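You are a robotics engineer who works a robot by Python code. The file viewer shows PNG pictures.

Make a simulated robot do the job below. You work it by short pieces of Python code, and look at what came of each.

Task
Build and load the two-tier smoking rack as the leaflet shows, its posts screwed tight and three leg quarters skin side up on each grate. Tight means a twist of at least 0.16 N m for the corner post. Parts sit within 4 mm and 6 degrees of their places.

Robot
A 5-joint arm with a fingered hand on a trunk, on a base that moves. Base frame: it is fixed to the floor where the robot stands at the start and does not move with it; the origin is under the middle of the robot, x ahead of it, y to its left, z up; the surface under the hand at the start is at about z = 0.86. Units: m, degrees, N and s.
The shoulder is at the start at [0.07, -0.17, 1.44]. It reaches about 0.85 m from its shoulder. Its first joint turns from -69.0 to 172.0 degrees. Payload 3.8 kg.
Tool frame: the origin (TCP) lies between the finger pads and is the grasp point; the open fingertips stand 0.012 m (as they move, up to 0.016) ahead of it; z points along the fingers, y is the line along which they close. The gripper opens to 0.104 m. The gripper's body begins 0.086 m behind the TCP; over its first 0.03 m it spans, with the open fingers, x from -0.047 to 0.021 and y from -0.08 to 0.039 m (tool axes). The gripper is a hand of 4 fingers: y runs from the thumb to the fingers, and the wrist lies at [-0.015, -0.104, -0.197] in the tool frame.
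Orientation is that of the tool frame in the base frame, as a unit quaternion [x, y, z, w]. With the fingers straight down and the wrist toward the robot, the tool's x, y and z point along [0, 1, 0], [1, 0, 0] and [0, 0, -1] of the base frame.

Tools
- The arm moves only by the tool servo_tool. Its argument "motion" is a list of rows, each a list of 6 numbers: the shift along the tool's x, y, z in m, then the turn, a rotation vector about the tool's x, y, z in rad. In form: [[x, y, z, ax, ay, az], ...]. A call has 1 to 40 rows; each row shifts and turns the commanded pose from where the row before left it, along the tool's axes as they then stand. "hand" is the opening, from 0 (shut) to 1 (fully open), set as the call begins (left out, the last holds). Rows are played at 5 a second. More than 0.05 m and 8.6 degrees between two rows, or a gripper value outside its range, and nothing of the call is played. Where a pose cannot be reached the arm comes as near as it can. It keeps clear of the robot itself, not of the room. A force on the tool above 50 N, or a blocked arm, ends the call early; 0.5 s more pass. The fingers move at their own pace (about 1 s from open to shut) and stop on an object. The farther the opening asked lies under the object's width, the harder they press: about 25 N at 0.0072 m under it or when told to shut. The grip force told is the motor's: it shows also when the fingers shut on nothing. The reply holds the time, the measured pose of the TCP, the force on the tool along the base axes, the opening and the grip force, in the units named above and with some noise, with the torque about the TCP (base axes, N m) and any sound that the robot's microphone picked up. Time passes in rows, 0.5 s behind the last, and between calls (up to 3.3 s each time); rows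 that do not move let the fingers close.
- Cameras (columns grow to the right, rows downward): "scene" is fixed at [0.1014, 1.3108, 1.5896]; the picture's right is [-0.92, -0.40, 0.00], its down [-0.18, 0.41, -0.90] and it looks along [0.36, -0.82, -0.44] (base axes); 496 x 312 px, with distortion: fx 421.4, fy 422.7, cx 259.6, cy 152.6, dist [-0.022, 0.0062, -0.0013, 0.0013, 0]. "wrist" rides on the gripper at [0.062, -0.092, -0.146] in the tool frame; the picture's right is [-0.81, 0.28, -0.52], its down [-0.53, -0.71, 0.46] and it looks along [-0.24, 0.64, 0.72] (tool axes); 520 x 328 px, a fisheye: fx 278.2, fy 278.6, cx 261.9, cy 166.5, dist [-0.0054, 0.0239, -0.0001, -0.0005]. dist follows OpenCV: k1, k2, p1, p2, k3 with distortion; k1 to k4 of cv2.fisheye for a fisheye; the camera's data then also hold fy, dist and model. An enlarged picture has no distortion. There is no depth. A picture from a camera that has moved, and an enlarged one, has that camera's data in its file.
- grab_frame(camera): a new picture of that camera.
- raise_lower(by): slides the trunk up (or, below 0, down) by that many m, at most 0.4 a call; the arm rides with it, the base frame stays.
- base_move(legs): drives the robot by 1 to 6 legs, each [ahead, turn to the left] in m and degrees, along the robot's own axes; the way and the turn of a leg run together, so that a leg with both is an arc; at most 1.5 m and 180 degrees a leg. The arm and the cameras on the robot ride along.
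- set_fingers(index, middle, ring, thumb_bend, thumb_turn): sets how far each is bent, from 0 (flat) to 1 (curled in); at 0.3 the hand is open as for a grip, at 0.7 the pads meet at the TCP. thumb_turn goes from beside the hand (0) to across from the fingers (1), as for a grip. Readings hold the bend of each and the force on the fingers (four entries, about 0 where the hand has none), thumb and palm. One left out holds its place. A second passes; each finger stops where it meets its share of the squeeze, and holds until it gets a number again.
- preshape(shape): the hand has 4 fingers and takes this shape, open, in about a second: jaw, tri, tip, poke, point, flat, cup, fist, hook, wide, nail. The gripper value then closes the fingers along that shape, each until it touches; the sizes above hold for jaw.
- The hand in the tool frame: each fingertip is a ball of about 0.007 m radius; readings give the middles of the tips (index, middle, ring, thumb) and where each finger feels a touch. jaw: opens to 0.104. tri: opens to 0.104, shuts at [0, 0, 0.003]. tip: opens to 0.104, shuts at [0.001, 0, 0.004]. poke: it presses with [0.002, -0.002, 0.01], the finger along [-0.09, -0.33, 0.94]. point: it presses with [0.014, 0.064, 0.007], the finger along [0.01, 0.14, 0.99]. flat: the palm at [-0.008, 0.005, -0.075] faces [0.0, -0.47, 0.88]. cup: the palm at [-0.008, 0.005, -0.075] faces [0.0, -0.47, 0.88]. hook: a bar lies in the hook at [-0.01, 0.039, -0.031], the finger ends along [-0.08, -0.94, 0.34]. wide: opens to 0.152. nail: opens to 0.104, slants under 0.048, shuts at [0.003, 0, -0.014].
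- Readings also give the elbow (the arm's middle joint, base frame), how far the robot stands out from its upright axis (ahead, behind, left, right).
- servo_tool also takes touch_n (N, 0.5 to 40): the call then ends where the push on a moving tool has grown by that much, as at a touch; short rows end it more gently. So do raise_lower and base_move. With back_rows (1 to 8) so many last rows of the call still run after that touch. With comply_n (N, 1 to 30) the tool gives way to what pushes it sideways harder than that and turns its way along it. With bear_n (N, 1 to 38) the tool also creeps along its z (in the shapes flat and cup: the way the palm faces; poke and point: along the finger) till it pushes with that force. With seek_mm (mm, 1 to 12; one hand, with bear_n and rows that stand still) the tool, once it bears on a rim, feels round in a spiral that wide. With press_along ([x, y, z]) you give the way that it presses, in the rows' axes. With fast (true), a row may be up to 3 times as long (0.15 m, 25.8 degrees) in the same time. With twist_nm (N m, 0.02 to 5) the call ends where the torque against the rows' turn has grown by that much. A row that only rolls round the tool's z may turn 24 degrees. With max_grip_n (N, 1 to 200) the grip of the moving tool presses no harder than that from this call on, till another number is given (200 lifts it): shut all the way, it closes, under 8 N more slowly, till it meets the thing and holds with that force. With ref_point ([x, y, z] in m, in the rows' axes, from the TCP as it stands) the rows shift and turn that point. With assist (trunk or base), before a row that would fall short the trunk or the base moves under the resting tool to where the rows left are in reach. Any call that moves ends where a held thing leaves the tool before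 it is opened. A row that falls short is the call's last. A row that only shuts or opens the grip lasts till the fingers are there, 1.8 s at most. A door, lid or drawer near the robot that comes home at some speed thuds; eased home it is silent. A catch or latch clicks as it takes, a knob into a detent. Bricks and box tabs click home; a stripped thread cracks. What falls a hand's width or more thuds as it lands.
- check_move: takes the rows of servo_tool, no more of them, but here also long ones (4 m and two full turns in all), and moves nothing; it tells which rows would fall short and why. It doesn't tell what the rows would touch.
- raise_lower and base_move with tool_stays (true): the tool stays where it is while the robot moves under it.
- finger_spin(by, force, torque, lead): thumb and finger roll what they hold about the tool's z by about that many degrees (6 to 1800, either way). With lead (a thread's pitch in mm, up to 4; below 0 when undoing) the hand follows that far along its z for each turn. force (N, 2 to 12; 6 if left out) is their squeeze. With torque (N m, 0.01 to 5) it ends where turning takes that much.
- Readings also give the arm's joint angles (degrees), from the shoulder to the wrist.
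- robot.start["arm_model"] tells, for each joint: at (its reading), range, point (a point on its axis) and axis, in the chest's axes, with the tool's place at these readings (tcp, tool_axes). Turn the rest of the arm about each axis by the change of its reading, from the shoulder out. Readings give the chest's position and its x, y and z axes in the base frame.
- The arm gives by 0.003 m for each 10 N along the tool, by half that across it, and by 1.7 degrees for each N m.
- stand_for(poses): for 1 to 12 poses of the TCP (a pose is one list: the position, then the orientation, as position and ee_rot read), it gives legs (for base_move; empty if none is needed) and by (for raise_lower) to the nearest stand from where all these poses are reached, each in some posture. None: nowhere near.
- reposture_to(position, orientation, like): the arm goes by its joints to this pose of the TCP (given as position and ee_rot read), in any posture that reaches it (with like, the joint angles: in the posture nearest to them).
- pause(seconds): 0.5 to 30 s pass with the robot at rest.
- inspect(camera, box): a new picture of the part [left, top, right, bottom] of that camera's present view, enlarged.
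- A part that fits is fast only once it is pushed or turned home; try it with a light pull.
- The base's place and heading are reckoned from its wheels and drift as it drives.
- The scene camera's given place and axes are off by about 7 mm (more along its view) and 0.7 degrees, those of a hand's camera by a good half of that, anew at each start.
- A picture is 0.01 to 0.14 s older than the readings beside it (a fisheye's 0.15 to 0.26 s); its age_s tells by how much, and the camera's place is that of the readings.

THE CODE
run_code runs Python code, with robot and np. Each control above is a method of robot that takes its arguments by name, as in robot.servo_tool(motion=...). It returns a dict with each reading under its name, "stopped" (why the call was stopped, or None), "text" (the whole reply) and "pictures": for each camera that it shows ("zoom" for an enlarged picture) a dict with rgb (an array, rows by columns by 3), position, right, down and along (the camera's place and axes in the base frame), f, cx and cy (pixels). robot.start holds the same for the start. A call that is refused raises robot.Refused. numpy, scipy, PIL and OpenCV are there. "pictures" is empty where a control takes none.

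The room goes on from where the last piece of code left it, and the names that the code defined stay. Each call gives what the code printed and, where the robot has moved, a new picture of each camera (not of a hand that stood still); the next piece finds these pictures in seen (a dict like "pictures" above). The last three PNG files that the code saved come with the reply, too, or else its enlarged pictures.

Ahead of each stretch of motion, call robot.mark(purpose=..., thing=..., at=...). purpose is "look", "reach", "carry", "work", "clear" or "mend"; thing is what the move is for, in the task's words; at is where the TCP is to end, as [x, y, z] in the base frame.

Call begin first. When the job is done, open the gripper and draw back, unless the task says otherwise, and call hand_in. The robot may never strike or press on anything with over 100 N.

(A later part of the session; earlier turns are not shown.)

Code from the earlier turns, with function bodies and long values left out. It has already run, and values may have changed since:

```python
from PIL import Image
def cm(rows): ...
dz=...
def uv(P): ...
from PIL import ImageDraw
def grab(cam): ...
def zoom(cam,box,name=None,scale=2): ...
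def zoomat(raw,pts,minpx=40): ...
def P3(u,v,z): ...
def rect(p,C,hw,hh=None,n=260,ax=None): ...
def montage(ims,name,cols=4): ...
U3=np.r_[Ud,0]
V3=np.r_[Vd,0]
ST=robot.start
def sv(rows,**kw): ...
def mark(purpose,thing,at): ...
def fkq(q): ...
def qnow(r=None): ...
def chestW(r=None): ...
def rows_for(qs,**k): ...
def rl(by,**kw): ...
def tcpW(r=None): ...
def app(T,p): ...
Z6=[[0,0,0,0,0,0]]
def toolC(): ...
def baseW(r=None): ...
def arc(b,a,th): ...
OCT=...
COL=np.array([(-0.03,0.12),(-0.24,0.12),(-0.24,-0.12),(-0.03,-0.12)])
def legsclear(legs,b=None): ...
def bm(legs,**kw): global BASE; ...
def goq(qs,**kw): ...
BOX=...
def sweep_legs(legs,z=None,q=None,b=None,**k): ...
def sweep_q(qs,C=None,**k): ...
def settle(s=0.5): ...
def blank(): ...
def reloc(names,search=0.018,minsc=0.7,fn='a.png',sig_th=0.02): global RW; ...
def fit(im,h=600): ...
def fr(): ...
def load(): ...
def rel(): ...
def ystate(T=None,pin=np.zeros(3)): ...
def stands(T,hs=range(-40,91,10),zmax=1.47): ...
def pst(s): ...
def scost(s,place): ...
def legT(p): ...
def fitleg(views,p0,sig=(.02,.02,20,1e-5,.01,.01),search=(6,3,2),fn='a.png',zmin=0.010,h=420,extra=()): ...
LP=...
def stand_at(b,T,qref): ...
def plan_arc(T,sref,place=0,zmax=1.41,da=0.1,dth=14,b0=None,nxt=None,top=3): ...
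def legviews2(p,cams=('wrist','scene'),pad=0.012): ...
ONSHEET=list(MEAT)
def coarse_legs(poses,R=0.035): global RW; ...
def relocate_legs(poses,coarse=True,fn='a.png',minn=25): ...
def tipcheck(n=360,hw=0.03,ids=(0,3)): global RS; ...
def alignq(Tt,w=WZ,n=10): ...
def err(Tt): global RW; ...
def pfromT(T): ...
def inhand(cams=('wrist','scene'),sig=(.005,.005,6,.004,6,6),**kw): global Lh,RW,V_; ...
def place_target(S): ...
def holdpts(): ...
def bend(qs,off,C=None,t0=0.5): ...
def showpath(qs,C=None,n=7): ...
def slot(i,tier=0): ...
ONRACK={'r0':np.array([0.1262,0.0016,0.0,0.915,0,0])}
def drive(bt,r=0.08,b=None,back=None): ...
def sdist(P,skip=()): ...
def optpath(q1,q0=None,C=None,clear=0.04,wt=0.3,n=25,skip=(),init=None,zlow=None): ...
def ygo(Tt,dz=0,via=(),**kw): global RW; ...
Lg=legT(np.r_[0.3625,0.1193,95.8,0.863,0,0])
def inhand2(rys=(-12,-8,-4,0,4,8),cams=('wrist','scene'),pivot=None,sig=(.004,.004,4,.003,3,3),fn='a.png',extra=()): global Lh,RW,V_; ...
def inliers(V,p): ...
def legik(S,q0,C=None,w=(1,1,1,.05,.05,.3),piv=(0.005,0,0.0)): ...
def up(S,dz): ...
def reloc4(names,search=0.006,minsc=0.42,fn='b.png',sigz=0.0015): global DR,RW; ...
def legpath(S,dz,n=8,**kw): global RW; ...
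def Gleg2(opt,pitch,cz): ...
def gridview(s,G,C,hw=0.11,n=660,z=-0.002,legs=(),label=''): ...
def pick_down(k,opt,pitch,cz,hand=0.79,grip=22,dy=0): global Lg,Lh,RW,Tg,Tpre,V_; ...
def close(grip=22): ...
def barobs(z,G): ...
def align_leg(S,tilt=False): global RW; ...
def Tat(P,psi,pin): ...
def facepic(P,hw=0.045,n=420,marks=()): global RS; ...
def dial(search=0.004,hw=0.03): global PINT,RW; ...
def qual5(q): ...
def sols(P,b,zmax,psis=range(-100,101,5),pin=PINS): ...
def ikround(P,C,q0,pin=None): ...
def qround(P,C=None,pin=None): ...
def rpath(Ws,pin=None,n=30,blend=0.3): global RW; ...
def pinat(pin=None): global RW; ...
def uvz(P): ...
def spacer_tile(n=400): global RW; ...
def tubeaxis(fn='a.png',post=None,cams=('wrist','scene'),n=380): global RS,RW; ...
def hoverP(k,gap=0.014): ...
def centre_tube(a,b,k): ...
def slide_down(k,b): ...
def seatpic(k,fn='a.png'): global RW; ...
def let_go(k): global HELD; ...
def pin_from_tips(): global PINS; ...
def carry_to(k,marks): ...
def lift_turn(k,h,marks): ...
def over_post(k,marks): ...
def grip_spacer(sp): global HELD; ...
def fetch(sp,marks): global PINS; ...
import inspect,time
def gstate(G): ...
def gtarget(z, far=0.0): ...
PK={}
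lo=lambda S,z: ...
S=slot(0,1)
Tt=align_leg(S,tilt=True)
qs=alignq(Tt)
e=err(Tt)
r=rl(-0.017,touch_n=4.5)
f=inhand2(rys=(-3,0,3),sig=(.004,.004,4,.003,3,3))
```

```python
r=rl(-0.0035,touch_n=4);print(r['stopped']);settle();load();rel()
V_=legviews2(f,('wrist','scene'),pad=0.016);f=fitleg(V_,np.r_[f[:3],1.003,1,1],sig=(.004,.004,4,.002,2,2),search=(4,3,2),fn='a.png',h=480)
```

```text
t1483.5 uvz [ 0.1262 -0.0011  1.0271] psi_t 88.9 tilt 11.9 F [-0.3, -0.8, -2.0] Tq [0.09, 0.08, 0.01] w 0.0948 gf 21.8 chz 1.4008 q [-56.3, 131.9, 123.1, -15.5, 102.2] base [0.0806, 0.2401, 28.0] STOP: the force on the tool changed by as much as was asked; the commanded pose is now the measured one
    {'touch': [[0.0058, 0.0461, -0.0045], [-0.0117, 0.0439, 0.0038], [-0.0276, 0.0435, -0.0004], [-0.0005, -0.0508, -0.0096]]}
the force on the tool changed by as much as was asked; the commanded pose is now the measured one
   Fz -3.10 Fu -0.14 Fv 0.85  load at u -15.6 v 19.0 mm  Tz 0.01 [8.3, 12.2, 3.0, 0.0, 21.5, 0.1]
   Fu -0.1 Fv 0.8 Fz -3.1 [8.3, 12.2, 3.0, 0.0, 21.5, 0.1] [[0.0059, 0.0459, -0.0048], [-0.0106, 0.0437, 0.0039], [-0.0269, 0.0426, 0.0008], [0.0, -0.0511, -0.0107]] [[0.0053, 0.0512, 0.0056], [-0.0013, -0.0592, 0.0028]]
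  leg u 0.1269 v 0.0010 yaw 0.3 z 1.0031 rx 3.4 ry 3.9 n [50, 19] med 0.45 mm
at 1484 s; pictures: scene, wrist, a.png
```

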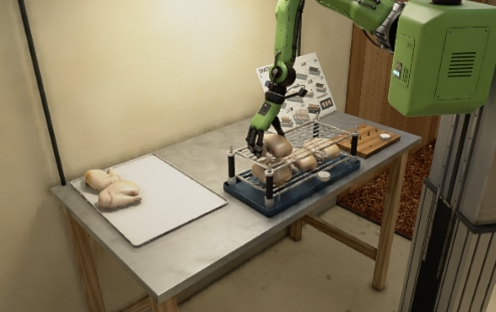

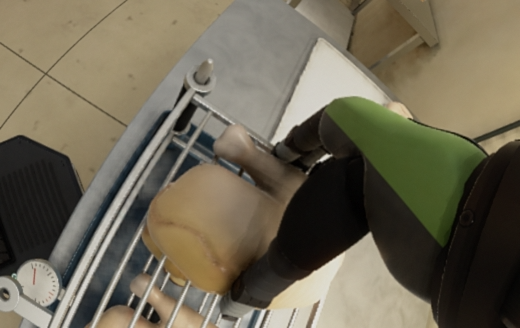

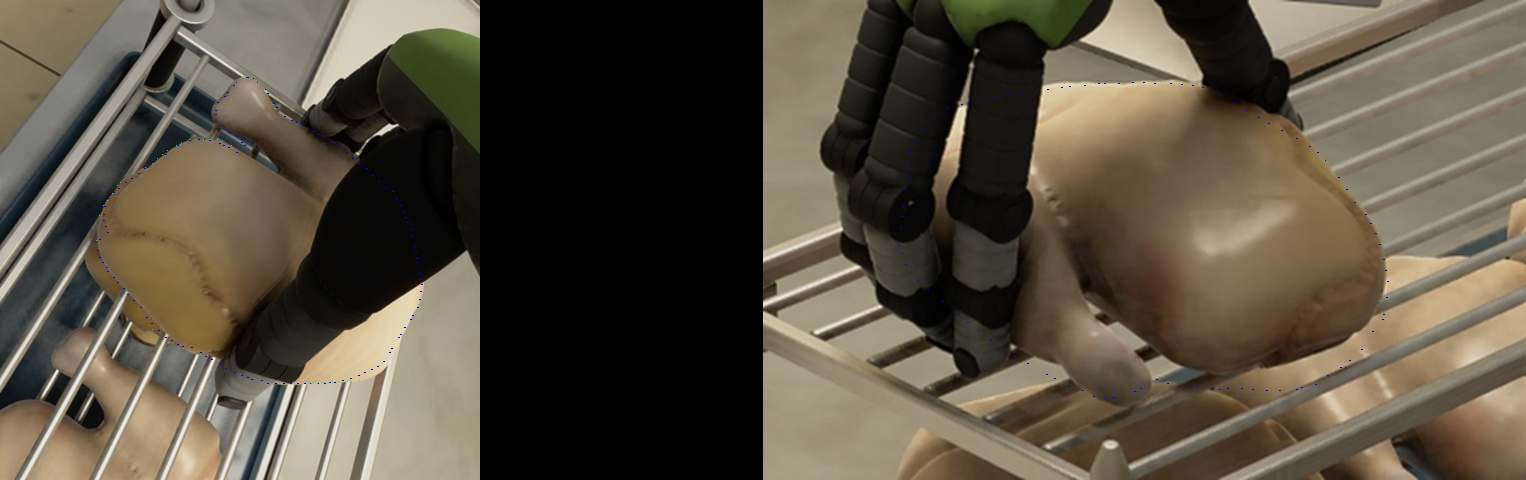

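```python
r=rl(-0.005,touch_n=12);print(r['stopped']);settle();load();rel()
V_=legviews2(f,('wrist','scene'),pad=0.016);f=fitleg(V_,np.r_[f[:3],1.003,1,1],sig=(.004,.004,4,.002,2,2),search=(4,3,2),fn='a.png',h=480)
```

```text
t1485.2 uvz [ 0.1279 -0.001   1.0269] psi_t 88.9 tilt 11.3 F [0.7, -0.3, -2.6] Tq [0.09, 0.05, 0.01] w 0.098 gf 21.7 chz 1.3969 q [-55.7, 131.5, 123.3, -15.4, 101.9] base [0.0806, 0.2401, 28.0] STOP: the force on the tool changed by as much as was asked; the commanded pose is now the measured one
    {'touch': [[0.0059, 0.0447, -0.0045], [-0.0113, 0.0433, 0.0045], [-0.0271, 0.0433, 0.002], [0.0012, -0.051, -0.0097]]}
the force on the tool changed by as much as was asked; the commanded pose is now the measured one
   Fz -2.31 Fu -0.06 Fv 0.57  load at u -24.7 v 37.1 mm  Tz 0.06 [8.8, 11.8, 2.9, 0.0, 21.7, 0.1]
   Fu -0.1 Fv 0.6 Fz -2.3 [8.8, 11.8, 2.9, 0.0, 21.7, 0.1] [[0.0052, 0.0464, -0.0046], [-0.0107, 0.0449, 0.0039], [-0.027, 0.0429, 0.0008], [0.0002, -0.0522, -0.0087]] [[0.0053, 0.0512, 0.0056], [0.0004, -0.0587, 0.0013]]
  leg u 0.1275 v 0.0004 yaw -0.2 z 1.0011 rx 2.0 ry 1.0 n [43, 19] med 0.45 mm
at 1486 s; pictures: scene, wrist, a.png
```

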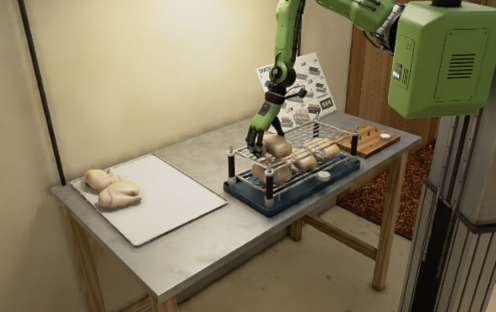

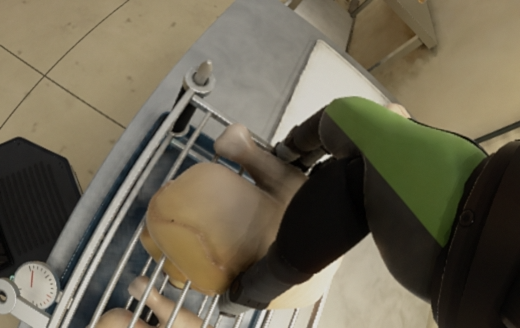

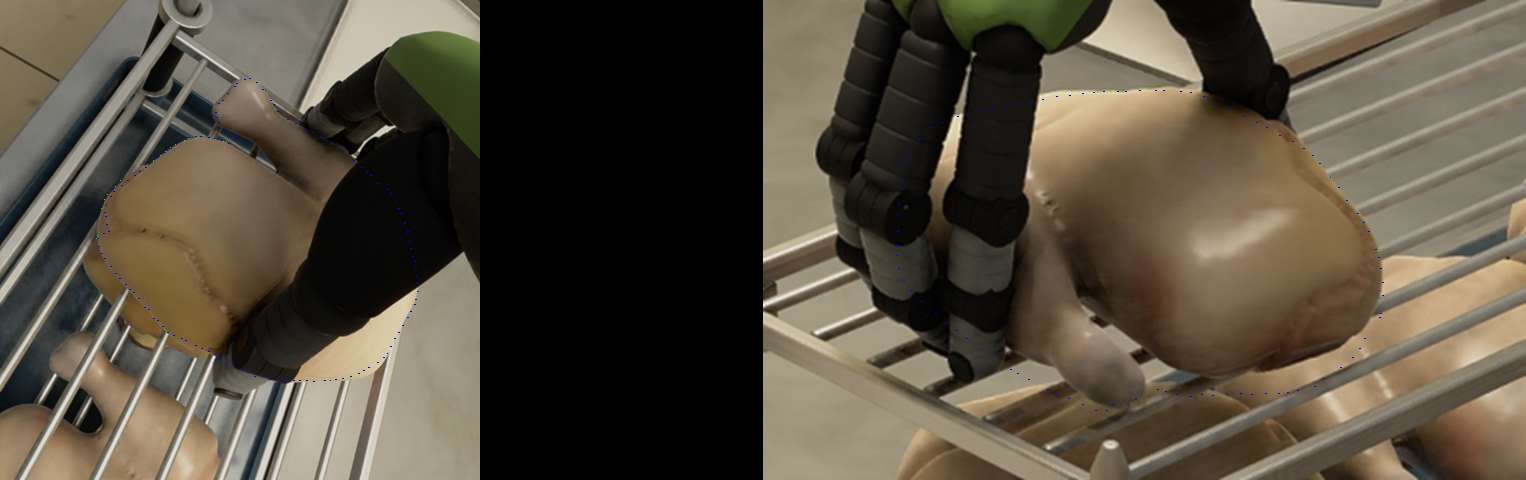

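```python
mark('clear','leg quarter',P3(0.128,0,1.115))
r=sv(Z6*4,hand=0.735);rel()
V_=legviews2(f,('wrist','scene'),pad=0.016)
r=rl(1.485-ST['chest position'][2],touch_n=None) if False else rl(0.03,touch_n=4);print(r['stopped']);rel()
V_=legviews2(pfromT(S),('wrist','scene'),pad=0.016);f=fitleg(V_,pfromT(S),sig=(.004,.004,4,.001,1.5,1.5),search=(4,3,2),fn='a.png',h=480)
```

```text
t1487.8 uvz [ 0.1266 -0.0011  1.0247] psi_t 88.9 tilt 11.7 F [0.3, -0.2, -0.1] Tq [0.01, 0.02, -0.01] w 0.1114 gf 0.1 chz 1.3971 q [-56.0, 131.9, 123.2, -15.6, 102.2] base [0.0806, 0.2401, 28.0]  
    {'mean force': [0.26, 0.09, 0.15], "joints allow a turn about the tool's z of": [0.0, 0.0]}
   Fu 0.2 Fv 0.2 Fz 0.1 [0.0, 0.0, 0.1, 0.1, 0.1, 0.0] None [[0.0058, 0.0596, 0.0026], [-0.0005, -0.0642, -0.0006]]
t1490.3 uvz [ 0.1268 -0.0011  1.0553] psi_t 89.0 tilt 11.4 F [0.2, 0.6, 0.0] Tq [0.06, 0.05, 0.0] w 0.1109 gf 0.0 chz 1.4264 q [-55.9, 131.7, 123.2, -15.6, 102.0] base [0.0806, 0.2401, 28.0]  
None
   Fu 0.6 Fv -0.1 Fz 0.0 [0.0, 0.1, 0.0, 0.0, 0.1, 0.0] None [[0.0061, 0.0595, 0.0022], [-0.0005, -0.0642, -0.0006]]
  leg u 0.1257 v 0.0014 yaw 0.2 z 1.0002 rx 2.3 ry 4.3 n [48, 26] med 0.43 mm
at 1490 s; pictures: scene, wrist, a.png
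```

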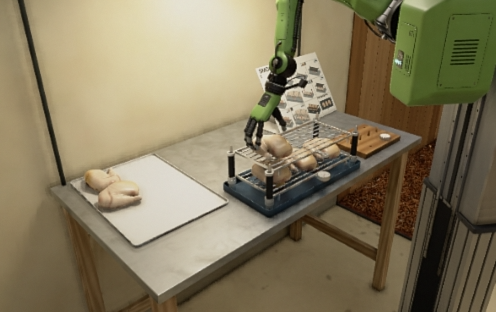

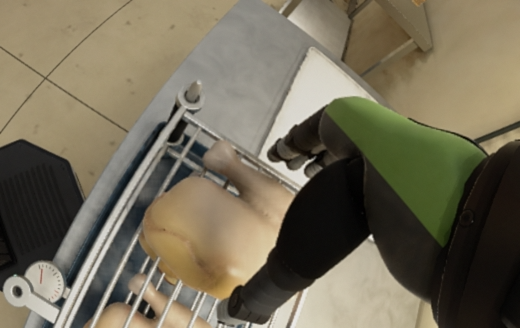

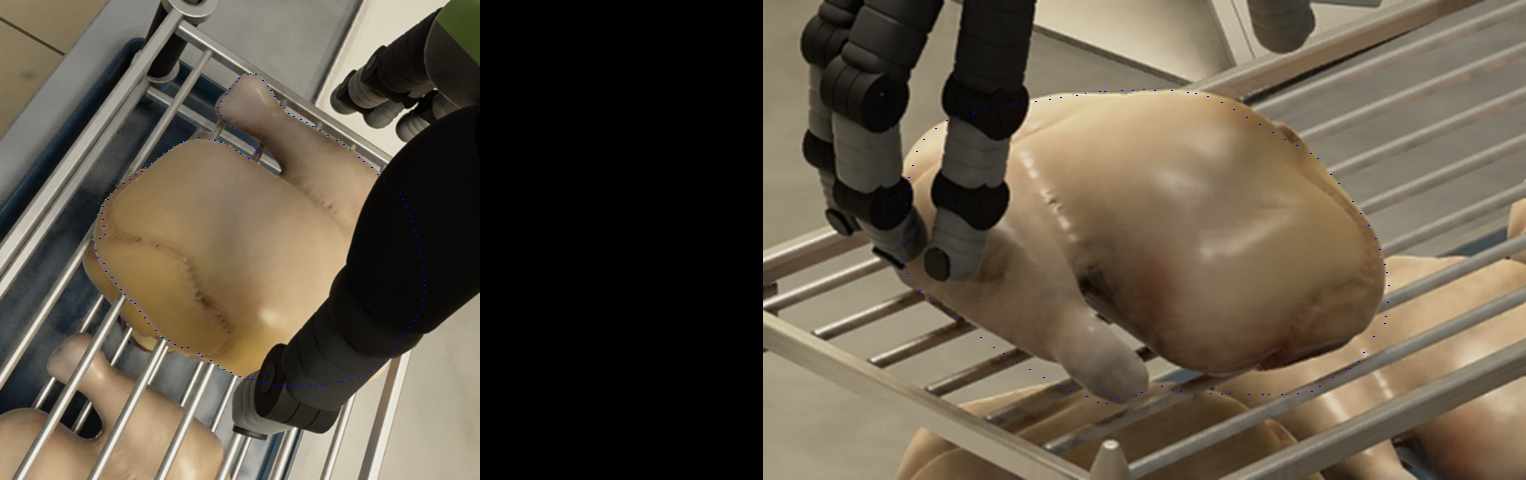

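```python
r=rl(1.485-ST['chest position'][2]);settle();HELD=np.zeros((0,3))
o=reloc(['c2NL','Tab2','thL','c2FL'],fn='b.png',minsc=0.55,search=0.005)
V_=legviews2(pfromT(S),('wrist','scene'),pad=0.016)
for sg in((.004,.004,4,.0001,0.01,0.01),(.004,.004,4,.002,3,3)):
    f=fitleg(V_,pfromT(S),sig=sg,search=(4,3,2),fn='a.png' if sg[3]<0.001 else 'c.png',h=480);print(inliers(V_,f))
```

```text
t1491.4 uvz [ 0.1269 -0.0011  1.1153] psi_t 88.8 tilt 11.6 F [0.0, -0.5, 0.3] Tq [0.0, -0.01, 0.01] w 0.111 gf 0.0 chz 1.4853 q [-55.9, 131.7, 123.2, -15.5, 102.0] base [0.0806, 0.2401, 28.0]  
  using ['c2NL', 'Tab2', 'thL']
reloc shift mm [0.8 2.5] deg -0.01 res mm [-0.1 -0.2 -0.   0.2  0.2  0. ]
  leg u 0.1267 v 0.0001 yaw 0.8 z 1.0030 rx 0.0 ry 0.0 n [57, 28] med 0.49 mm
89
  leg u 0.1271 v 0.0005 yaw 0.2 z 1.0017 rx 2.3 ry 0.8 n [63, 33] med 0.48 mm
89
at 1492 s; pictures: scene, wrist, b.png, a.png, c.png
```

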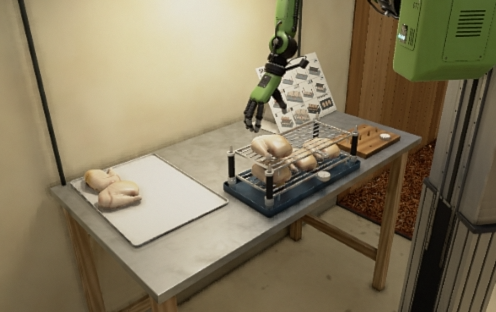

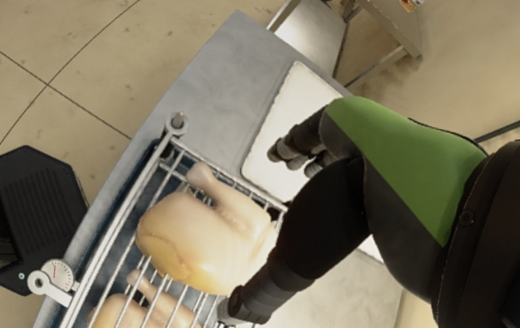

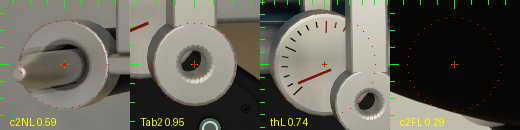

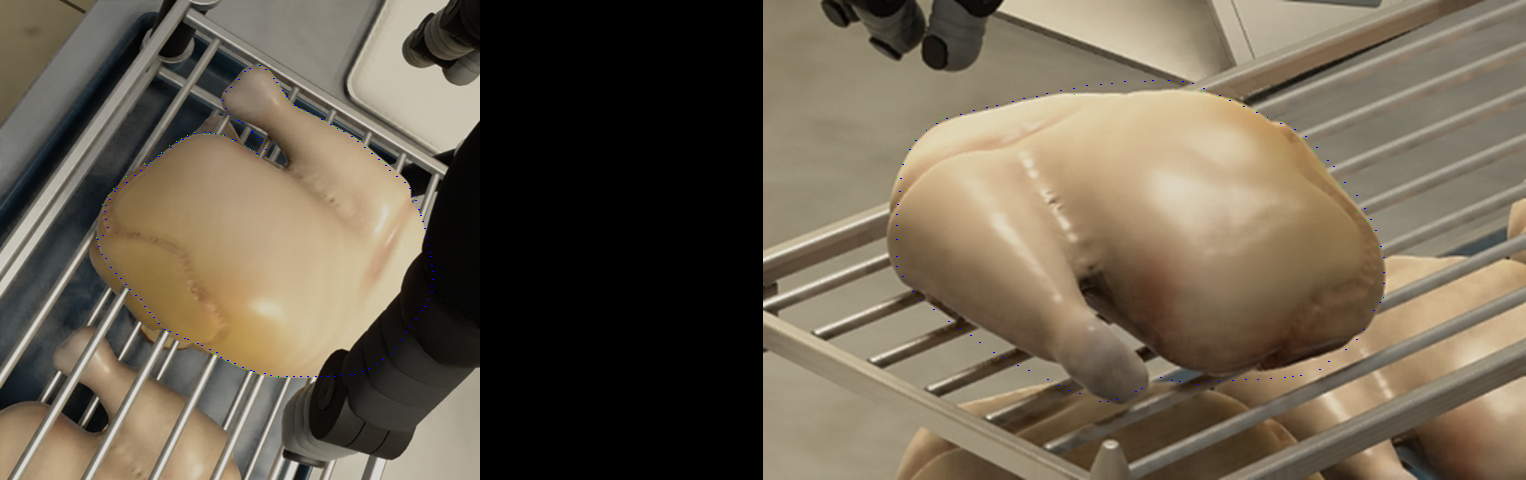

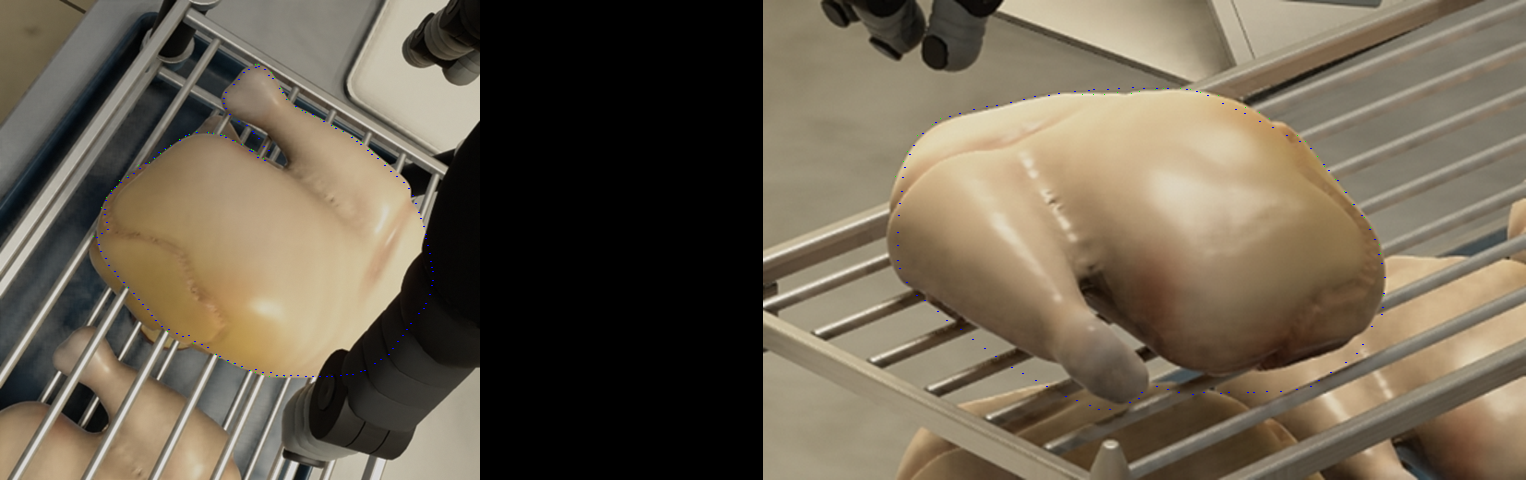

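```python
ONRACK['u0']=np.r_[0.1269,0.0003,0.5,1.0025,1,0.3];BOX['uleg0']=(0.07,0.183,-0.07,0.072,1.063);BOX['meat']=(0.44,0.6,0.2,0.49,0.922)
Tg=legT(LP['c5'])@Gleg2('a2',-6,0.018);print(ystate(Tg))
ref=sorted(PK['c5'],key=lambda s:scost(s,0))[0]
O=plan_arc(Tg,ref,top=5)
for s in O[:2]: sweep_legs(s['legs'])
blank()
```

```text
[ 0.5135  0.4026  0.881  91.6528 -6.    ]
   [[0.362, 11.551]] base(0.283,-0.281) h67 z1.195 q[-55, 117, 68, 36, 97] p[0.48, -0.54, -0.31] clr0.050 dq/cm 4.2 dz 1.4 room 15.7cm cost 0.61
   [[0.362, 8.751]] base(0.279,-0.273) h64 z1.174 q[-53, 122, 71, 35, 99] p[0.5, -0.51, -0.29] clr0.050 dq/cm 4.3 dz 1.6 room 13.8cm cost 0.61
   [[0.362, 14.351]] base(0.286,-0.289) h70 z1.212 q[-56, 113, 65, 37, 94] p[0.45, -0.57, -0.33] clr0.050 dq/cm 4.2 dz 1.4 room 15.6cm cost 0.62
   [[0.362, 17.151]] base(0.290,-0.297) h72 z1.225 q[-57, 108, 62, 38, 92] p[0.42, -0.6, -0.34] clr0.050 dq/cm 4.2 dz 1.4 room 15.6cm cost 0.63
   [[0.337, 14.351]] base(0.264,-0.300) h70 z1.178 q[-55, 116, 61, 41, 98] p[0.47, -0.58, -0.3] clr0.050 dq/cm 4.8 dz 1.7 room 16.1cm cost 0.64
  legs [[0.362, 11.551]] -> uv [ 0.2827 -0.2811] head_t 67.2 base/column clear [0.0551 0.0371]
  clearance [('hand', 'uleg0', 0.027), ('hand', 'PFL', 0.063), ('hand', 'PNL', 0.081), ('hand', 'rack', 0.082)]
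  legs [[0.362, 8.751]] -> uv [ 0.2786 -0.2733] head_t 64.4 base/column clear [0.0582 0.033 ]
  clearance [('hand', 'uleg0', 0.027), ('hand', 'PFL', 0.063), ('hand', 'PNL', 0.081), ('hand', 'rack', 0.082)]
at 1492 s; pictures: z.png
```

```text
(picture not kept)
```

```python
legs=[[0.355,15]];b=sweep_legs(legs);s=stand_at(b,Tg,ref['q']);print(pst(s))
mark('reach','leg quarter',Tg[:3,3])
r=bm(legs);print(r['stopped']);settle()
s=stand_at(baseW(),Tg,ref['q']);print(pst(s))
qs=optpath(s['q']);showpath(qs,n=6);c=sweep_q(qs);rows=rows_for(qs);print(len(rows),cm(rows))
coarse_legs([LP[k] for k in ONSHEET]);blank()
```

```text
legs [[0.355, 15.0]] -> uv [ 0.281  -0.2941] head_t 70.6 base/column clear [0.0564 0.0459]
  clearance [('hand', 'uleg0', 0.027), ('hand', 'PFL', 0.064), ('hand', 'PNL', 0.081), ('hand', 'rack', 0.082)]
base(0.281,-0.294) h70 z1.207 q[-56, 113, 63, 38, 95] p[0.45, -0.58, -0.33] clr0.050 dq/cm 4.3 dz 1.5 room 15.8cm
t1494.6 uvz [0.5499 0.1063 1.1141] psi_t 103.2 tilt 11.5 F [0.4, -0.1, -0.1] Tq [0.03, -0.01, 0.03] w 0.1114 gf 0.1 chz 1.4836 q [-55.8, 131.8, 123.3, -15.6, 102.1] base [0.3695, 0.4449, 42.7]  
uv [ 0.2796 -0.2895] head_t 69.9
None
base(0.279,-0.291) h69 z1.203 q[-56, 114, 64, 38, 95] p[0.46, -0.57, -0.32] clr0.050 dq/cm 4.3 dz 1.5 room 15.8cm
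    [  0.549   0.105   1.114 103.192 -11.514] tilt 12 [-56. 132. 123. -16. 102.]
    [ 0.568  0.164  1.12  98.065 -6.295] tilt 6 [-53. 123. 113.  -6. 100.]
    [ 0.571  0.229  1.126 94.839 -3.075] tilt 3 [-51. 117. 102.   4.  97.]
    [ 0.562  0.292  1.135 93.106 -2.031] tilt 2 [-51. 114.  90.  15.  96.]
    [ 0.542  0.35   1.147 92.103 -2.87 ] tilt 3 [-52. 113.  78.  26.  95.]
    [ 0.513  0.402  1.163 91.655 -6.023] tilt 6 [-56. 114.  64.  38.  95.]
  clearance [('arm', 'wall', 0.06), ('hand', 'wall', 0.079), ('hand', 'meat', 0.18), ('hand', 'table', 0.224)]
13 every row is in reach
fingertips at the last pose, as now bent (base frame): [[1.112, 0.39, 1.155], [1.129, 0.385, 1.156], [1.143, 0.379, 1.159], [1.064, 0.276, 1.171]]
  coarse score 1.6
  shift uv mm [ 5. -1.] deg 0.00 res mm [0. 0.]
at 1495 s; pictures: scene, wrist, z.png
```

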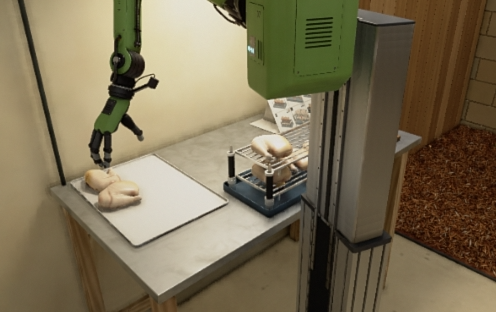

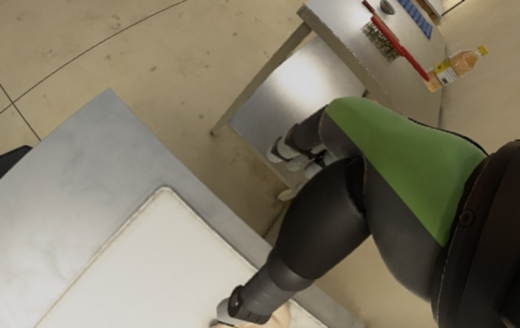

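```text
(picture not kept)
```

```python
r=sv(rows,hand=0.8);print(r['stopped'],np.round(qnow()-s['q'],1))
r=rl(Tg[2,3]+0.11-tcpW()[2,3]);settle()
o=relocate_legs({k:LP[k] for k in ONSHEET});RS=grab('scene');montage(tipcheck(),'b.png')
```

```text
t1498.2 uvz [0.5179 0.4029 1.1651] psi_t 91.8 tilt 5.8 F [-0.5, 0.3, 0.0] Tq [0.01, 0.0, 0.02] w 0.1233 gf 0.1 chz 1.4835 q [-55.6, 113.7, 64.2, 38.1, 95.3] base [0.3695, 0.4449, 42.7]  
    {"joints allow a turn about the tool's z of": [0.0, 0.0]}
None [ 0.3 -0.2 -0.2  0.5 -0.2]
t1500.7 uvz [0.5174 0.404  0.9905] psi_t 91.7 tilt 5.8 F [0.4, 0.5, -0.1] Tq [-0.04, 0.04, -0.01] w 0.1233 gf 0.0 chz 1.3101 q [-55.7, 113.8, 64.4, 37.7, 95.3] base [0.3695, 0.4449, 42.7]  
  coarse score 8.9
  shift uv mm [ 1. -1.] deg 0.00 res mm [0. 0.]
  c3 [ 0.5146  0.2748 86.3732]  leg u 0.5156 v 0.2744 yaw 86.5 z 0.8630 rx -0.0 ry 0.0 n [146] med 0.46 mm
  c5 [  0.508    0.4091 184.6528]  leg u 0.5064 v 0.4124 yaw 182.6 z 0.8630 rx 0.0 ry -0.0 n [82] med 0.43 mm
  shift uv mm [ 0.3 -1.5] deg 1.27 res mm [-1.5  0.4 -2.4  0.8  1.8 -0.9  1.9 -0.4]
at 1501 s; pictures: scene, wrist, a.png, b.png
```

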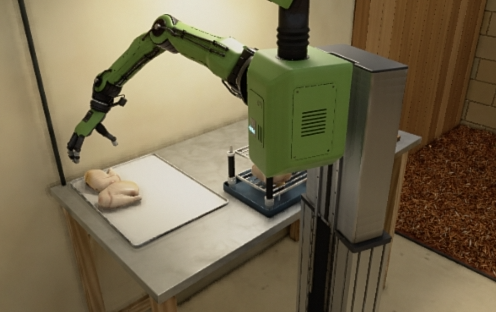

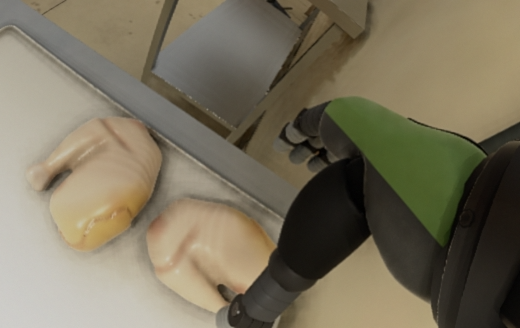

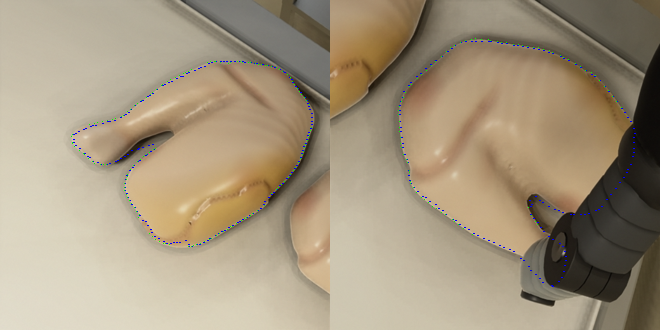

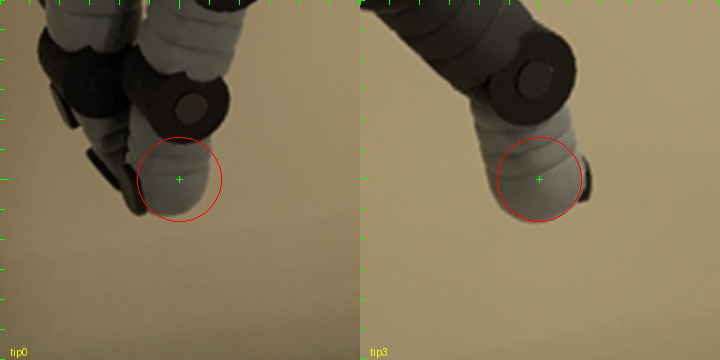

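```python
V_=legviews2(LP['c5'],('wrist','scene'));f=fitleg(V_,LP['c5'],fn=None);f=fitleg(V_[:1],LP['c5'],fn=None)
Tg=legT(f)@Gleg2('a2',-6,0.018);print(ystate(Tg));fr()
z=zoom('wrist',[120,110,330,328]);ims=[]
for zz,src in((0.870,z),(0.870,zoomat(RS,np.array([P3(a,b,0.87) for a in(0.42,0.64) for b in(0.3,0.52)])))):
    C=P3(0.53,0.41,zz);hw=0.1;n=600;im=Image.fromarray(rect(src,C,hw,n=n,ax=(-U3,-V3)));d=ImageDraw.Draw(im);k=n/(2*hw)
    for t in ST['fingertips']:
        X=app(Tg,t);x=n/2-((X-C)@U3)*k;y=n/2-((X-C)@V3)*k;r_=0.007*k;d.ellipse([x-r_,y-r_,x+r_,y+r_],outline=(255,0,0));print(np.round(np.r_[uv(X[:2]),X[2]],4))
    ims.append(im)
montage(ims,'a.png')
```

```text
leg u 0.5084 v 0.4110 yaw 184.2 z 0.8630 rx -0.0 ry 0.0 n [81, 52] med 0.46 mm
  leg u 0.5082 v 0.4110 yaw 184.0 z 0.8630 rx 0.0 ry -0.0 n [81] med 0.44 mm
[ 0.5138  0.4046  0.881  90.9863 -6.    ]
   bend [0.26, 0.26, 0.24, 0.0, 0.99] ff [0.0, 0.0, 0.0, 0.0, 0.1, 0.0] 
   tips [[0.0062, 0.0662, -0.003], [-0.0112, 0.0681, -0.0009], [-0.028, 0.068, -0.0048], [0.0008, -0.0683, -0.0035]] 
   touch None
[0.5798 0.3973 0.8771]
[0.5818 0.4147 0.8748]
[0.5824 0.4315 0.8787]
[0.4462 0.405  0.8916]
[0.5798 0.3973 0.8771]
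[0.5818 0.4147 0.8748]
[0.5824 0.4315 0.8787]
[0.4462 0.405  0.8916]
at 1501 s; pictures: a.png
```

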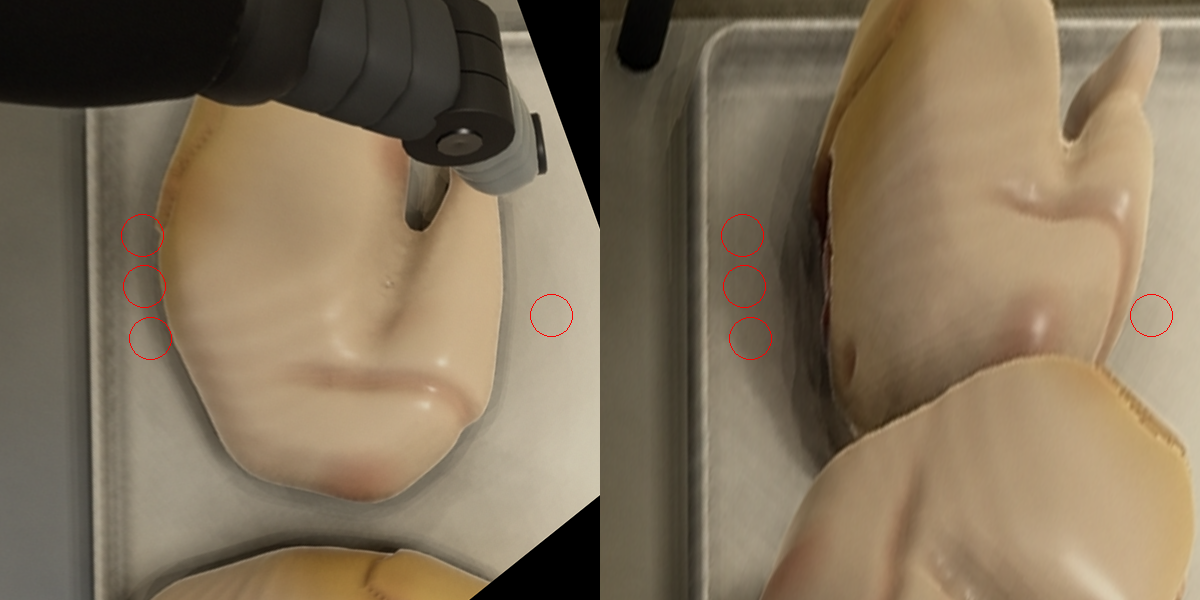

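```python
LP['c5']=np.array([0.5083,0.411,184.1])
pick_down('c5','a2',-6,0.018)
RS=grab('scene');RW=grab('wrist');W0=legviews2(pfromT(Lg),('wrist',),pad=0.016)[0];T0=toolC()
V_=legviews2(pfromT(Lg),('wrist','scene'),pad=0.016);f=fitleg(V_,pfromT(Lg),sig=(.004,.004,4,.0005,1,1),search=(4,3,2),fn='a.png',h=480)
```

```text
leg u 0.5082 v 0.4110 yaw 184.0 z 0.8630 rx 0.0 ry -0.0 n [80] med 0.40 mm
  shift mm [-7.2  4.6] dz -0.0053 q [-56.2 113.   64.   36.9  96.1]
  clearance [('hand', 'meat', 0.043), ('arm', 'wall', 0.06), ('hand', 'wall', 0.078), ('hand', 'table', 0.101)]
t1502.0 uvz [0.5137 0.4039 0.9845] psi_t 90.9 tilt 6.2 F [-0.6, 0.0, 0.5] Tq [-0.02, 0.01, 0.01] w 0.1184 gf 0.1 chz 1.31 q [-56.4, 113.1, 63.8, 37.2, 96.5] base [0.3695, 0.4449, 42.7]  
    {"joints allow a turn about the tool's z of": [0.0, 0.0]}
  to go uvz mm [   1.2    1.4 -103.3] rot(u,v,z) [-0.3  0.4  0.1]
t1503.3 uvz [0.5143 0.4045 0.9262] psi_t 90.9 tilt 6.2 F [-0.8, 0.3, 0.6] Tq [0.02, 0.0, 0.02] w 0.1184 gf 0.2 chz 1.2526 q [-56.4, 113.2, 63.7, 37.3, 96.5] base [0.3695, 0.4449, 42.7]  
t1506.6 uvz [0.5135 0.405  0.8819] psi_t 90.9 tilt 6.2 F [0.4, 0.1, -0.1] Tq [0.0, -0.02, -0.01] w 0.1184 gf 0.2 chz 1.2076 q [-56.4, 113.2, 63.9, 37.1, 96.5] base [0.3695, 0.4449, 42.7]  
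  to go uvz mm [-1.1  1.  -0.8] rot(u,v,z) [-0.2  0.1  0. ]
   Fu -0.1 Fv 0.1 Fz -0.2 [0.0, 0.1, 0.0, 0.1, 0.0, 0.0] None [[0.0058, 0.066, -0.0022], [0.0003, -0.0684, -0.0034]]
t1509.1 uvz [0.5134 0.4051 0.8825] psi_t 90.9 tilt 6.5 F [-0.1, -0.8, 2.1] Tq [-0.24, 0.14, -0.01] w 0.0931 gf 21.6 chz 1.2069 q [-56.7, 113.5, 63.5, 37.4, 96.8] base [0.3695, 0.4449, 42.7]  
    {'mean force': [-0.24, 0.11, 1.17], 'touch': [[0.006, 0.0431, -0.0169], [-0.0114, 0.0463, 0.0037], [-0.0286, 0.0495, -0.0007], [0.0015, -0.0494, -0.0079]], "joints allow a turn about the tool's z of": [0.0, 0.0]}
   Fu -0.0 Fv -0.3 Fz 1.2 [10.9, 6.3, 3.3, 0.0, 22.7, 0.0] [[0.006, 0.0431, -0.0169], [-0.0114, 0.0463, 0.0037], [-0.0286, 0.0495, -0.0007], [0.0015, -0.0494, -0.0079]] [[0.0059, 0.0545, 0.0049], [0.0008, -0.0578, 0.0025]]
   bend [0.34, 0.36, 0.34, 0.33, 0.97] ff [10.9, 6.3, 3.3, 0.0, 22.7, 0.0] 
   tips [[0.0059, 0.0545, 0.0049], [-0.0112, 0.0534, 0.004], [-0.0283, 0.0539, -0.0004], [0.0008, -0.0578, 0.0025]] 
   touch [[0.006, 0.0431, -0.0169], [-0.0114, 0.0463, 0.0037], [-0.0286, 0.0495, -0.0007], [0.0015, -0.0494, -0.0079]]
  leg u 0.5085 v 0.4108 yaw -175.5 z 0.8630 rx -0.0 ry 0.1 n [56, 18] med 0.37 mm
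at 1509 s; pictures: scene, wrist, a.png
```

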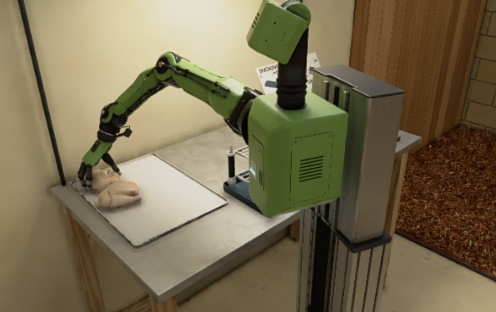

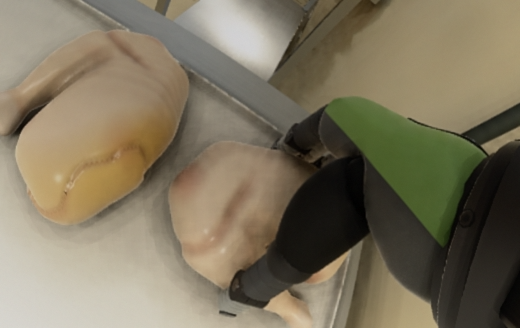

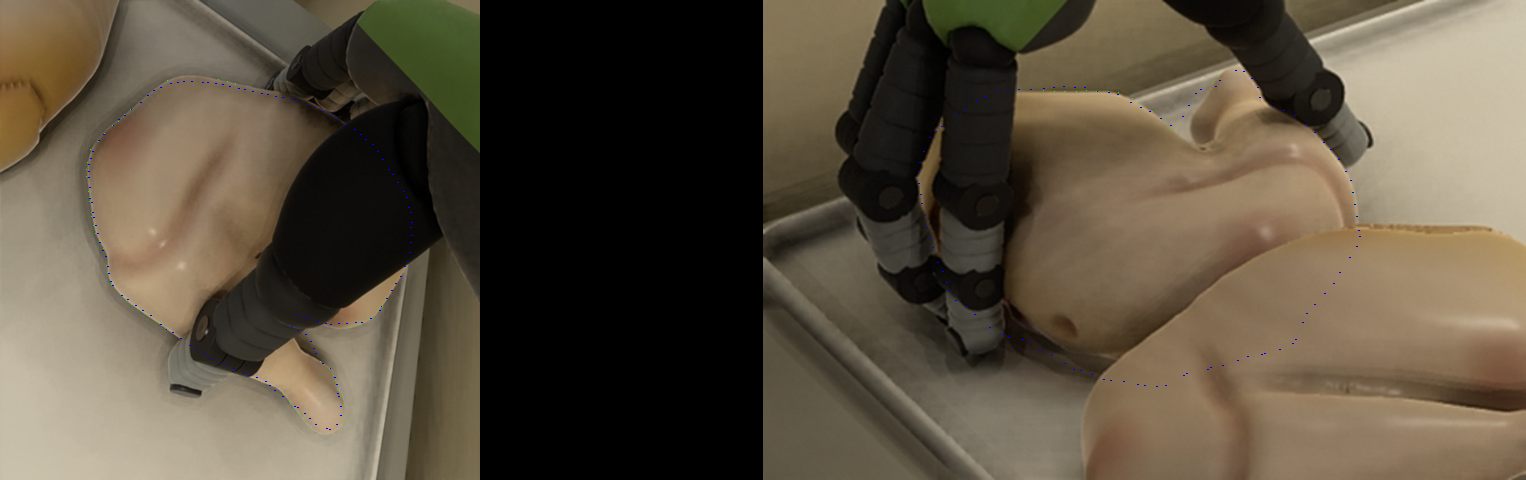

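```python
Lh=np.linalg.inv(toolC())@legT(f);Lh0=Lh.copy();BOXW=[140,110,380,328];Z0=zoom('wrist',BOXW)
S=slot(1,1);S[:3,3]+=0.0004*V3
mark('carry','leg quarter',(S@np.linalg.inv(Lh))[:3,3])
rl(0.002);rel()
r=rl(0.06);print(r['stopped']);settle();load();fr()
Z1=zoom('wrist',BOXW);montage([fit(Z0['rgb']),fit(Z1['rgb'])],'b.png')
f=inhand2(rys=(-8,-4,0,4,8))
```

```text
t1509.6 uvz [0.5135 0.4053 0.8828] psi_t 91.1 tilt 6.5 F [-0.8, -1.1, -0.3] Tq [-0.17, 0.11, -0.06] w 0.098 gf 21.2 chz 1.2068 q [-56.7, 113.5, 63.3, 37.8, 96.9] base [0.3695, 0.4449, 42.7]  
    {'touch': [[0.0056, 0.044, -0.0174], [-0.0129, 0.0476, 0.003], [-0.028, 0.0498, 0.0004], [0.0016, -0.0499, -0.007]]}
   Fu -1.3 Fv -0.2 Fz -0.3 [11.0, 6.6, 3.6, 0.0, 22.6, 0.0] [[0.0056, 0.044, -0.0174], [-0.0129, 0.0476, 0.003], [-0.028, 0.0498, 0.0004], [0.0016, -0.0499, -0.007]] [[0.0059, 0.0545, 0.0049], [0.0008, -0.0578, 0.0025]]
t1510.9 uvz [0.5139 0.4036 0.9421] psi_t 91.1 tilt 6.3 F [0.1, -0.6, -4.4] Tq [0.04, 0.05, -0.02] w 0.0979 gf 21.9 chz 1.2705 q [-56.4, 113.0, 64.1, 36.9, 96.3] base [0.3695, 0.4449, 42.7]  
    {'touch': [[0.0067, 0.0423, -0.0187], [-0.0122, 0.0466, 0.003], [-0.0278, 0.0504, -0.0011], [-0.0001, -0.0505, -0.0062]]}
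None
   Fz -4.27 Fu -0.27 Fv -0.57  load at u 3.4 v 6.2 mm  Tz -0.01 [13.9, 6.2, 3.5, 0.1, 22.5, 0.0]
   bend [0.32, 0.36, 0.34, 0.34, 0.98] ff [13.9, 6.2, 3.5, 0.1, 22.5, 0.0] 
   tips [[0.0053, 0.0557, 0.0043], [-0.0104, 0.0516, 0.0045], [-0.0283, 0.0539, -0.0004], [-0.001, -0.0582, 0.0018]] 
   touch [[0.0072, 0.0433, -0.0191], [-0.0126, 0.0464, 0.0037], [-0.0277, 0.0495, -0.0019], [0.0002, -0.052, -0.0061]]
   [(67, np.float64(-8.4)), (66, np.float64(-4.5)), (82, np.float64(0.8)), (83, np.float64(1.7)), (75, np.float64(0.8))]
  leg u 0.5088 v 0.4122 yaw -175.4 z 0.9234 rx 1.9 ry 1.5 n [69, 7] med 0.39 mm
at 1511 s; pictures: scene, wrist, b.png, a.png
```

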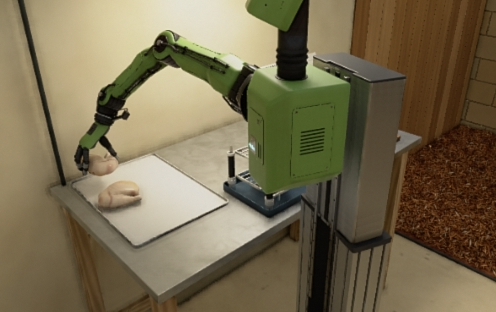

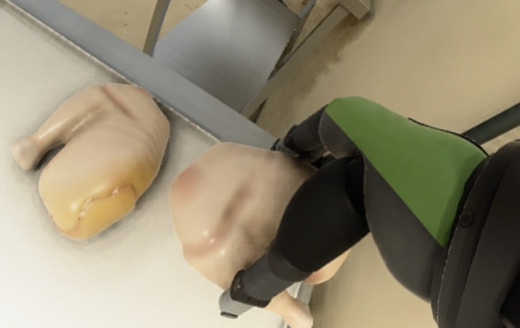

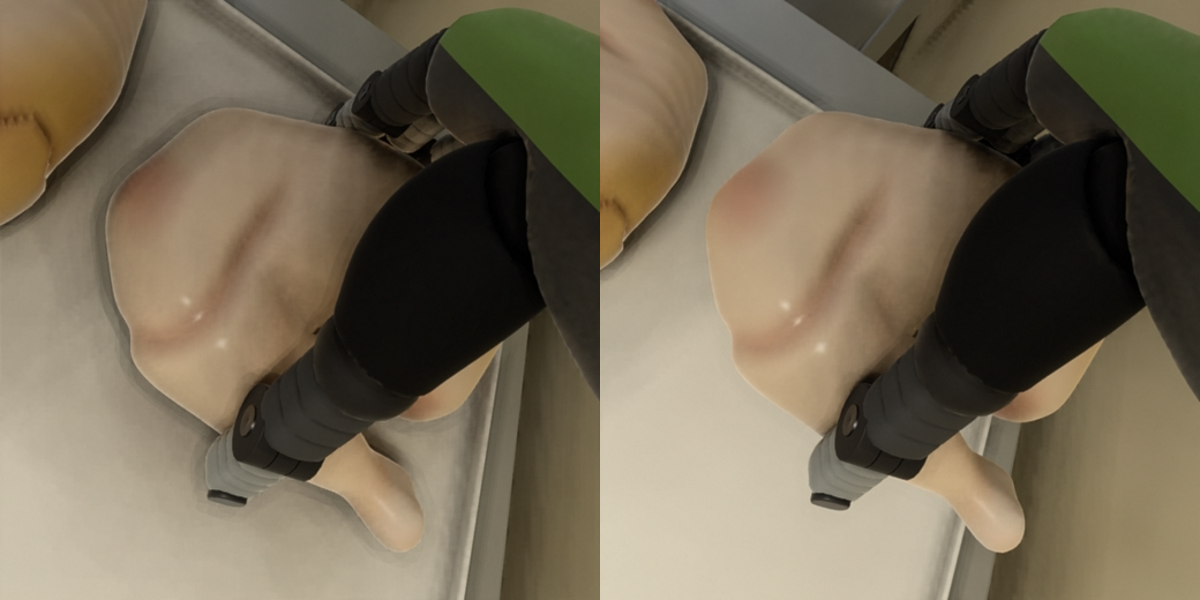

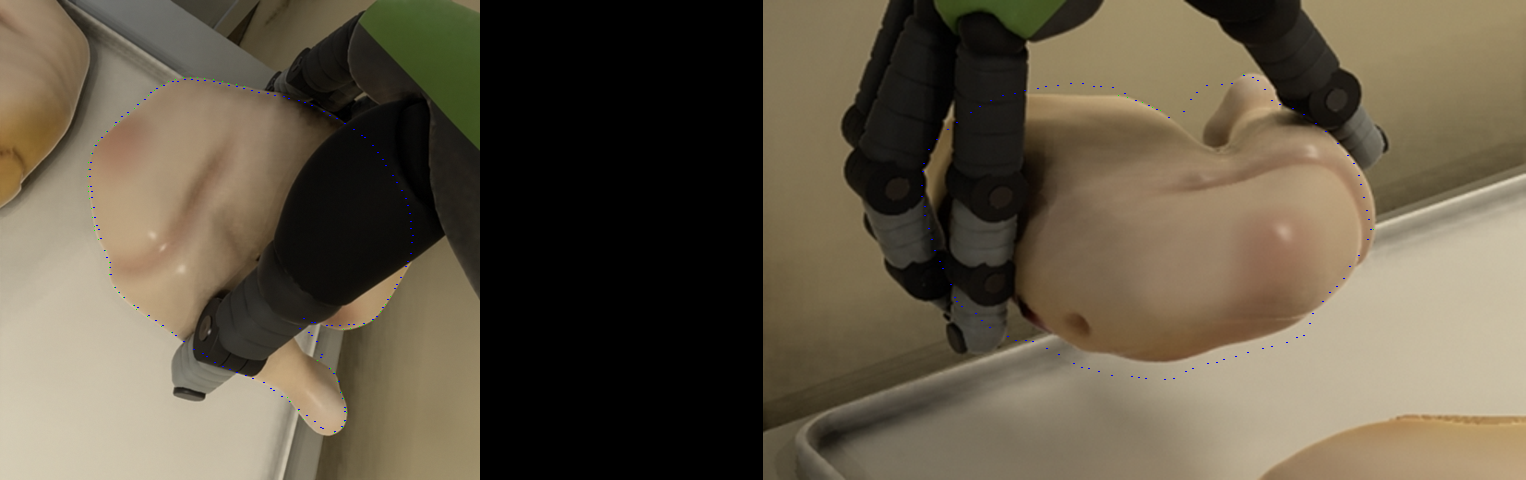

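```python
ONSHEET.remove('c5');BOX['meat']=(0.44,0.6,0.2,0.345,0.922)
V_=legviews2(f,('wrist',),pad=0.016);f2=fitleg(V_,pfromT(toolC()@Lh0),sig=(.003,.003,3,.0007,0.7,0.7),search=(3,2),fn=None)
Lh=np.linalg.inv(toolC())@legT(f2);HELD=holdpts();Tp=S@np.linalg.inv(Lh);print(ystate(Tp))
t0=time.time();SS=stands(Tp,hs=range(-15,56,5),zmax=1.35);print(len(SS),time.time()-t0)
SS=[s for s in SS if s['ql'][2]>2.4 and s['c']>0.045 and s['ql'][0]<7.5];print(len(SS))
out=[]
for s in sorted(SS,key=lambda s:scost(s,1))[:120]:
    for back in(False,True):
        L=drive(s['b'],back=back);cl,b=legsclear(L)
        if min(cl)<0.03 or np.linalg.norm(b[:2]-s['b'][:2])>0.005: continue
        out.append((scost(s,1)+sum(abs(a)+0.3*abs(np.radians(t)) for a,t in L),L,s,cl))
out.sort(key=lambda a:a[0])
for c,L,s,cl in out[:12]: print('%.2f'%c,np.round(L,2).tolist(),pst(s),np.round(cl,3))
print(COL,OCT.tolist());blank()
```

```text
leg u 0.5099 v 0.4130 yaw -175.3 z 0.9224 rx 0.0 ry -0.4 n [66] med 0.47 mm
[ -0.0027   0.0085   1.024  -93.1288  -6.4843]
428 3.181415557861328
19
2.56 [[-0.19, -136.93], [-0.24, 0.0], [-0.15, 110.77]] base(0.503,-0.663) h45 z1.111 q[65, 86, 31, -101, 56] p[0.12, -0.83, -0.09] clr0.067 dq/cm 7.3 dz 2.6 room 2.6cm [0.063 0.039]
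2.59 [[-0.21, -152.87], [-0.25, 0.0], [-0.14, 101.71]] base(0.597,-0.586) h20 z1.158 q[63, 65, 43, -102, 54] p[0.35, -0.77, -0.13] clr0.062 dq/cm 6.8 dz 2.6 room 2.5cm [0.044 0.039]
2.61 [[-0.22, -155.19], [-0.25, 0.0], [-0.15, 104.04]] base(0.606,-0.576) h20 z1.149 q[64, 67, 43, -102, 53] p[0.34, -0.77, -0.12] clr0.059 dq/cm 6.5 dz 2.5 room 2.6cm [0.036 0.039]
2.68 [[-0.21, -149.39], [-0.24, 0.0], [-0.17, 118.23]] base(0.561,-0.621) h40 z1.109 q[67, 86, 31, -99, 51] p[0.12, -0.84, -0.08] clr0.063 dq/cm 7.2 dz 2.6 room 3.0cm [0.054 0.039]
[[-0.03  0.12]
 [-0.24  0.12]
 [-0.24 -0.12]
 [-0.03 -0.12]] [[0.25999999046325684, 0.14000000059604645], [0.10000000149011612, 0.3100000023841858], [-0.11999999731779099, 0.3100000023841858], [-0.2750000059604645, 0.1599999964237213], [-0.2750000059604645, -0.1599999964237213], [-0.11999999731779099, -0.3100000023841858], [0.10000000149011612, -0.3100000023841858], [0.25999999046325684, -0.14000000059604645]]
at 1511 s; pictures: z.png
```

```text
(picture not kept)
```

```python
def twoarc(bt,b=None,ths=range(-150,91,10)):
    b=baseW() if b is None else b;D=np.degrees(bt[2]-b[2]);out=[]
    for t1 in ths:
        t2=D-t1
        if abs(t2)>170: continue
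        b1=arc(b,0,t1);e1=arc(b,1,t1)[:2]-b[:2];e2=arc(b1,1,t2)[:2]-b1[:2];M_=np.c_[e1,e2]
        if abs(np.linalg.det(M_))<0.05: continue
        a=np.linalg.solve(M_,bt[:2]-b[:2])
        if abs(a).max()>1.2: continue
        out.append([[a[0],t1],[a[1],t2]])
    return out
SS=stands(Tp,hs=range(-15,56,5),zmax=1.35);SS=[s for s in SS if s['ql'][2]>2.0 and s['c']>0.04 and s['ql'][0]<7.5];print(len(SS))
out=[]
for s in SS:
    best=[]
    for L in twoarc(s['b']):
        c=scost(s,1)+sum(abs(a)+0.3*abs(np.radians(t)) for a,t in L);best.append((c,L))
    for c,L in sorted(best)[:8]:
        cl,b=legsclear(L)
        if min(cl)>=0.035: out.append((c,L,s,cl));break
out.sort(key=lambda a:a[0])
for c,L,s,cl in out[:12]: print('%.2f'%c,np.round(L,2).tolist(),pst(s),np.round(cl,3))
blank()
```

```text
29
at 1511 s; pictures: z.png
```

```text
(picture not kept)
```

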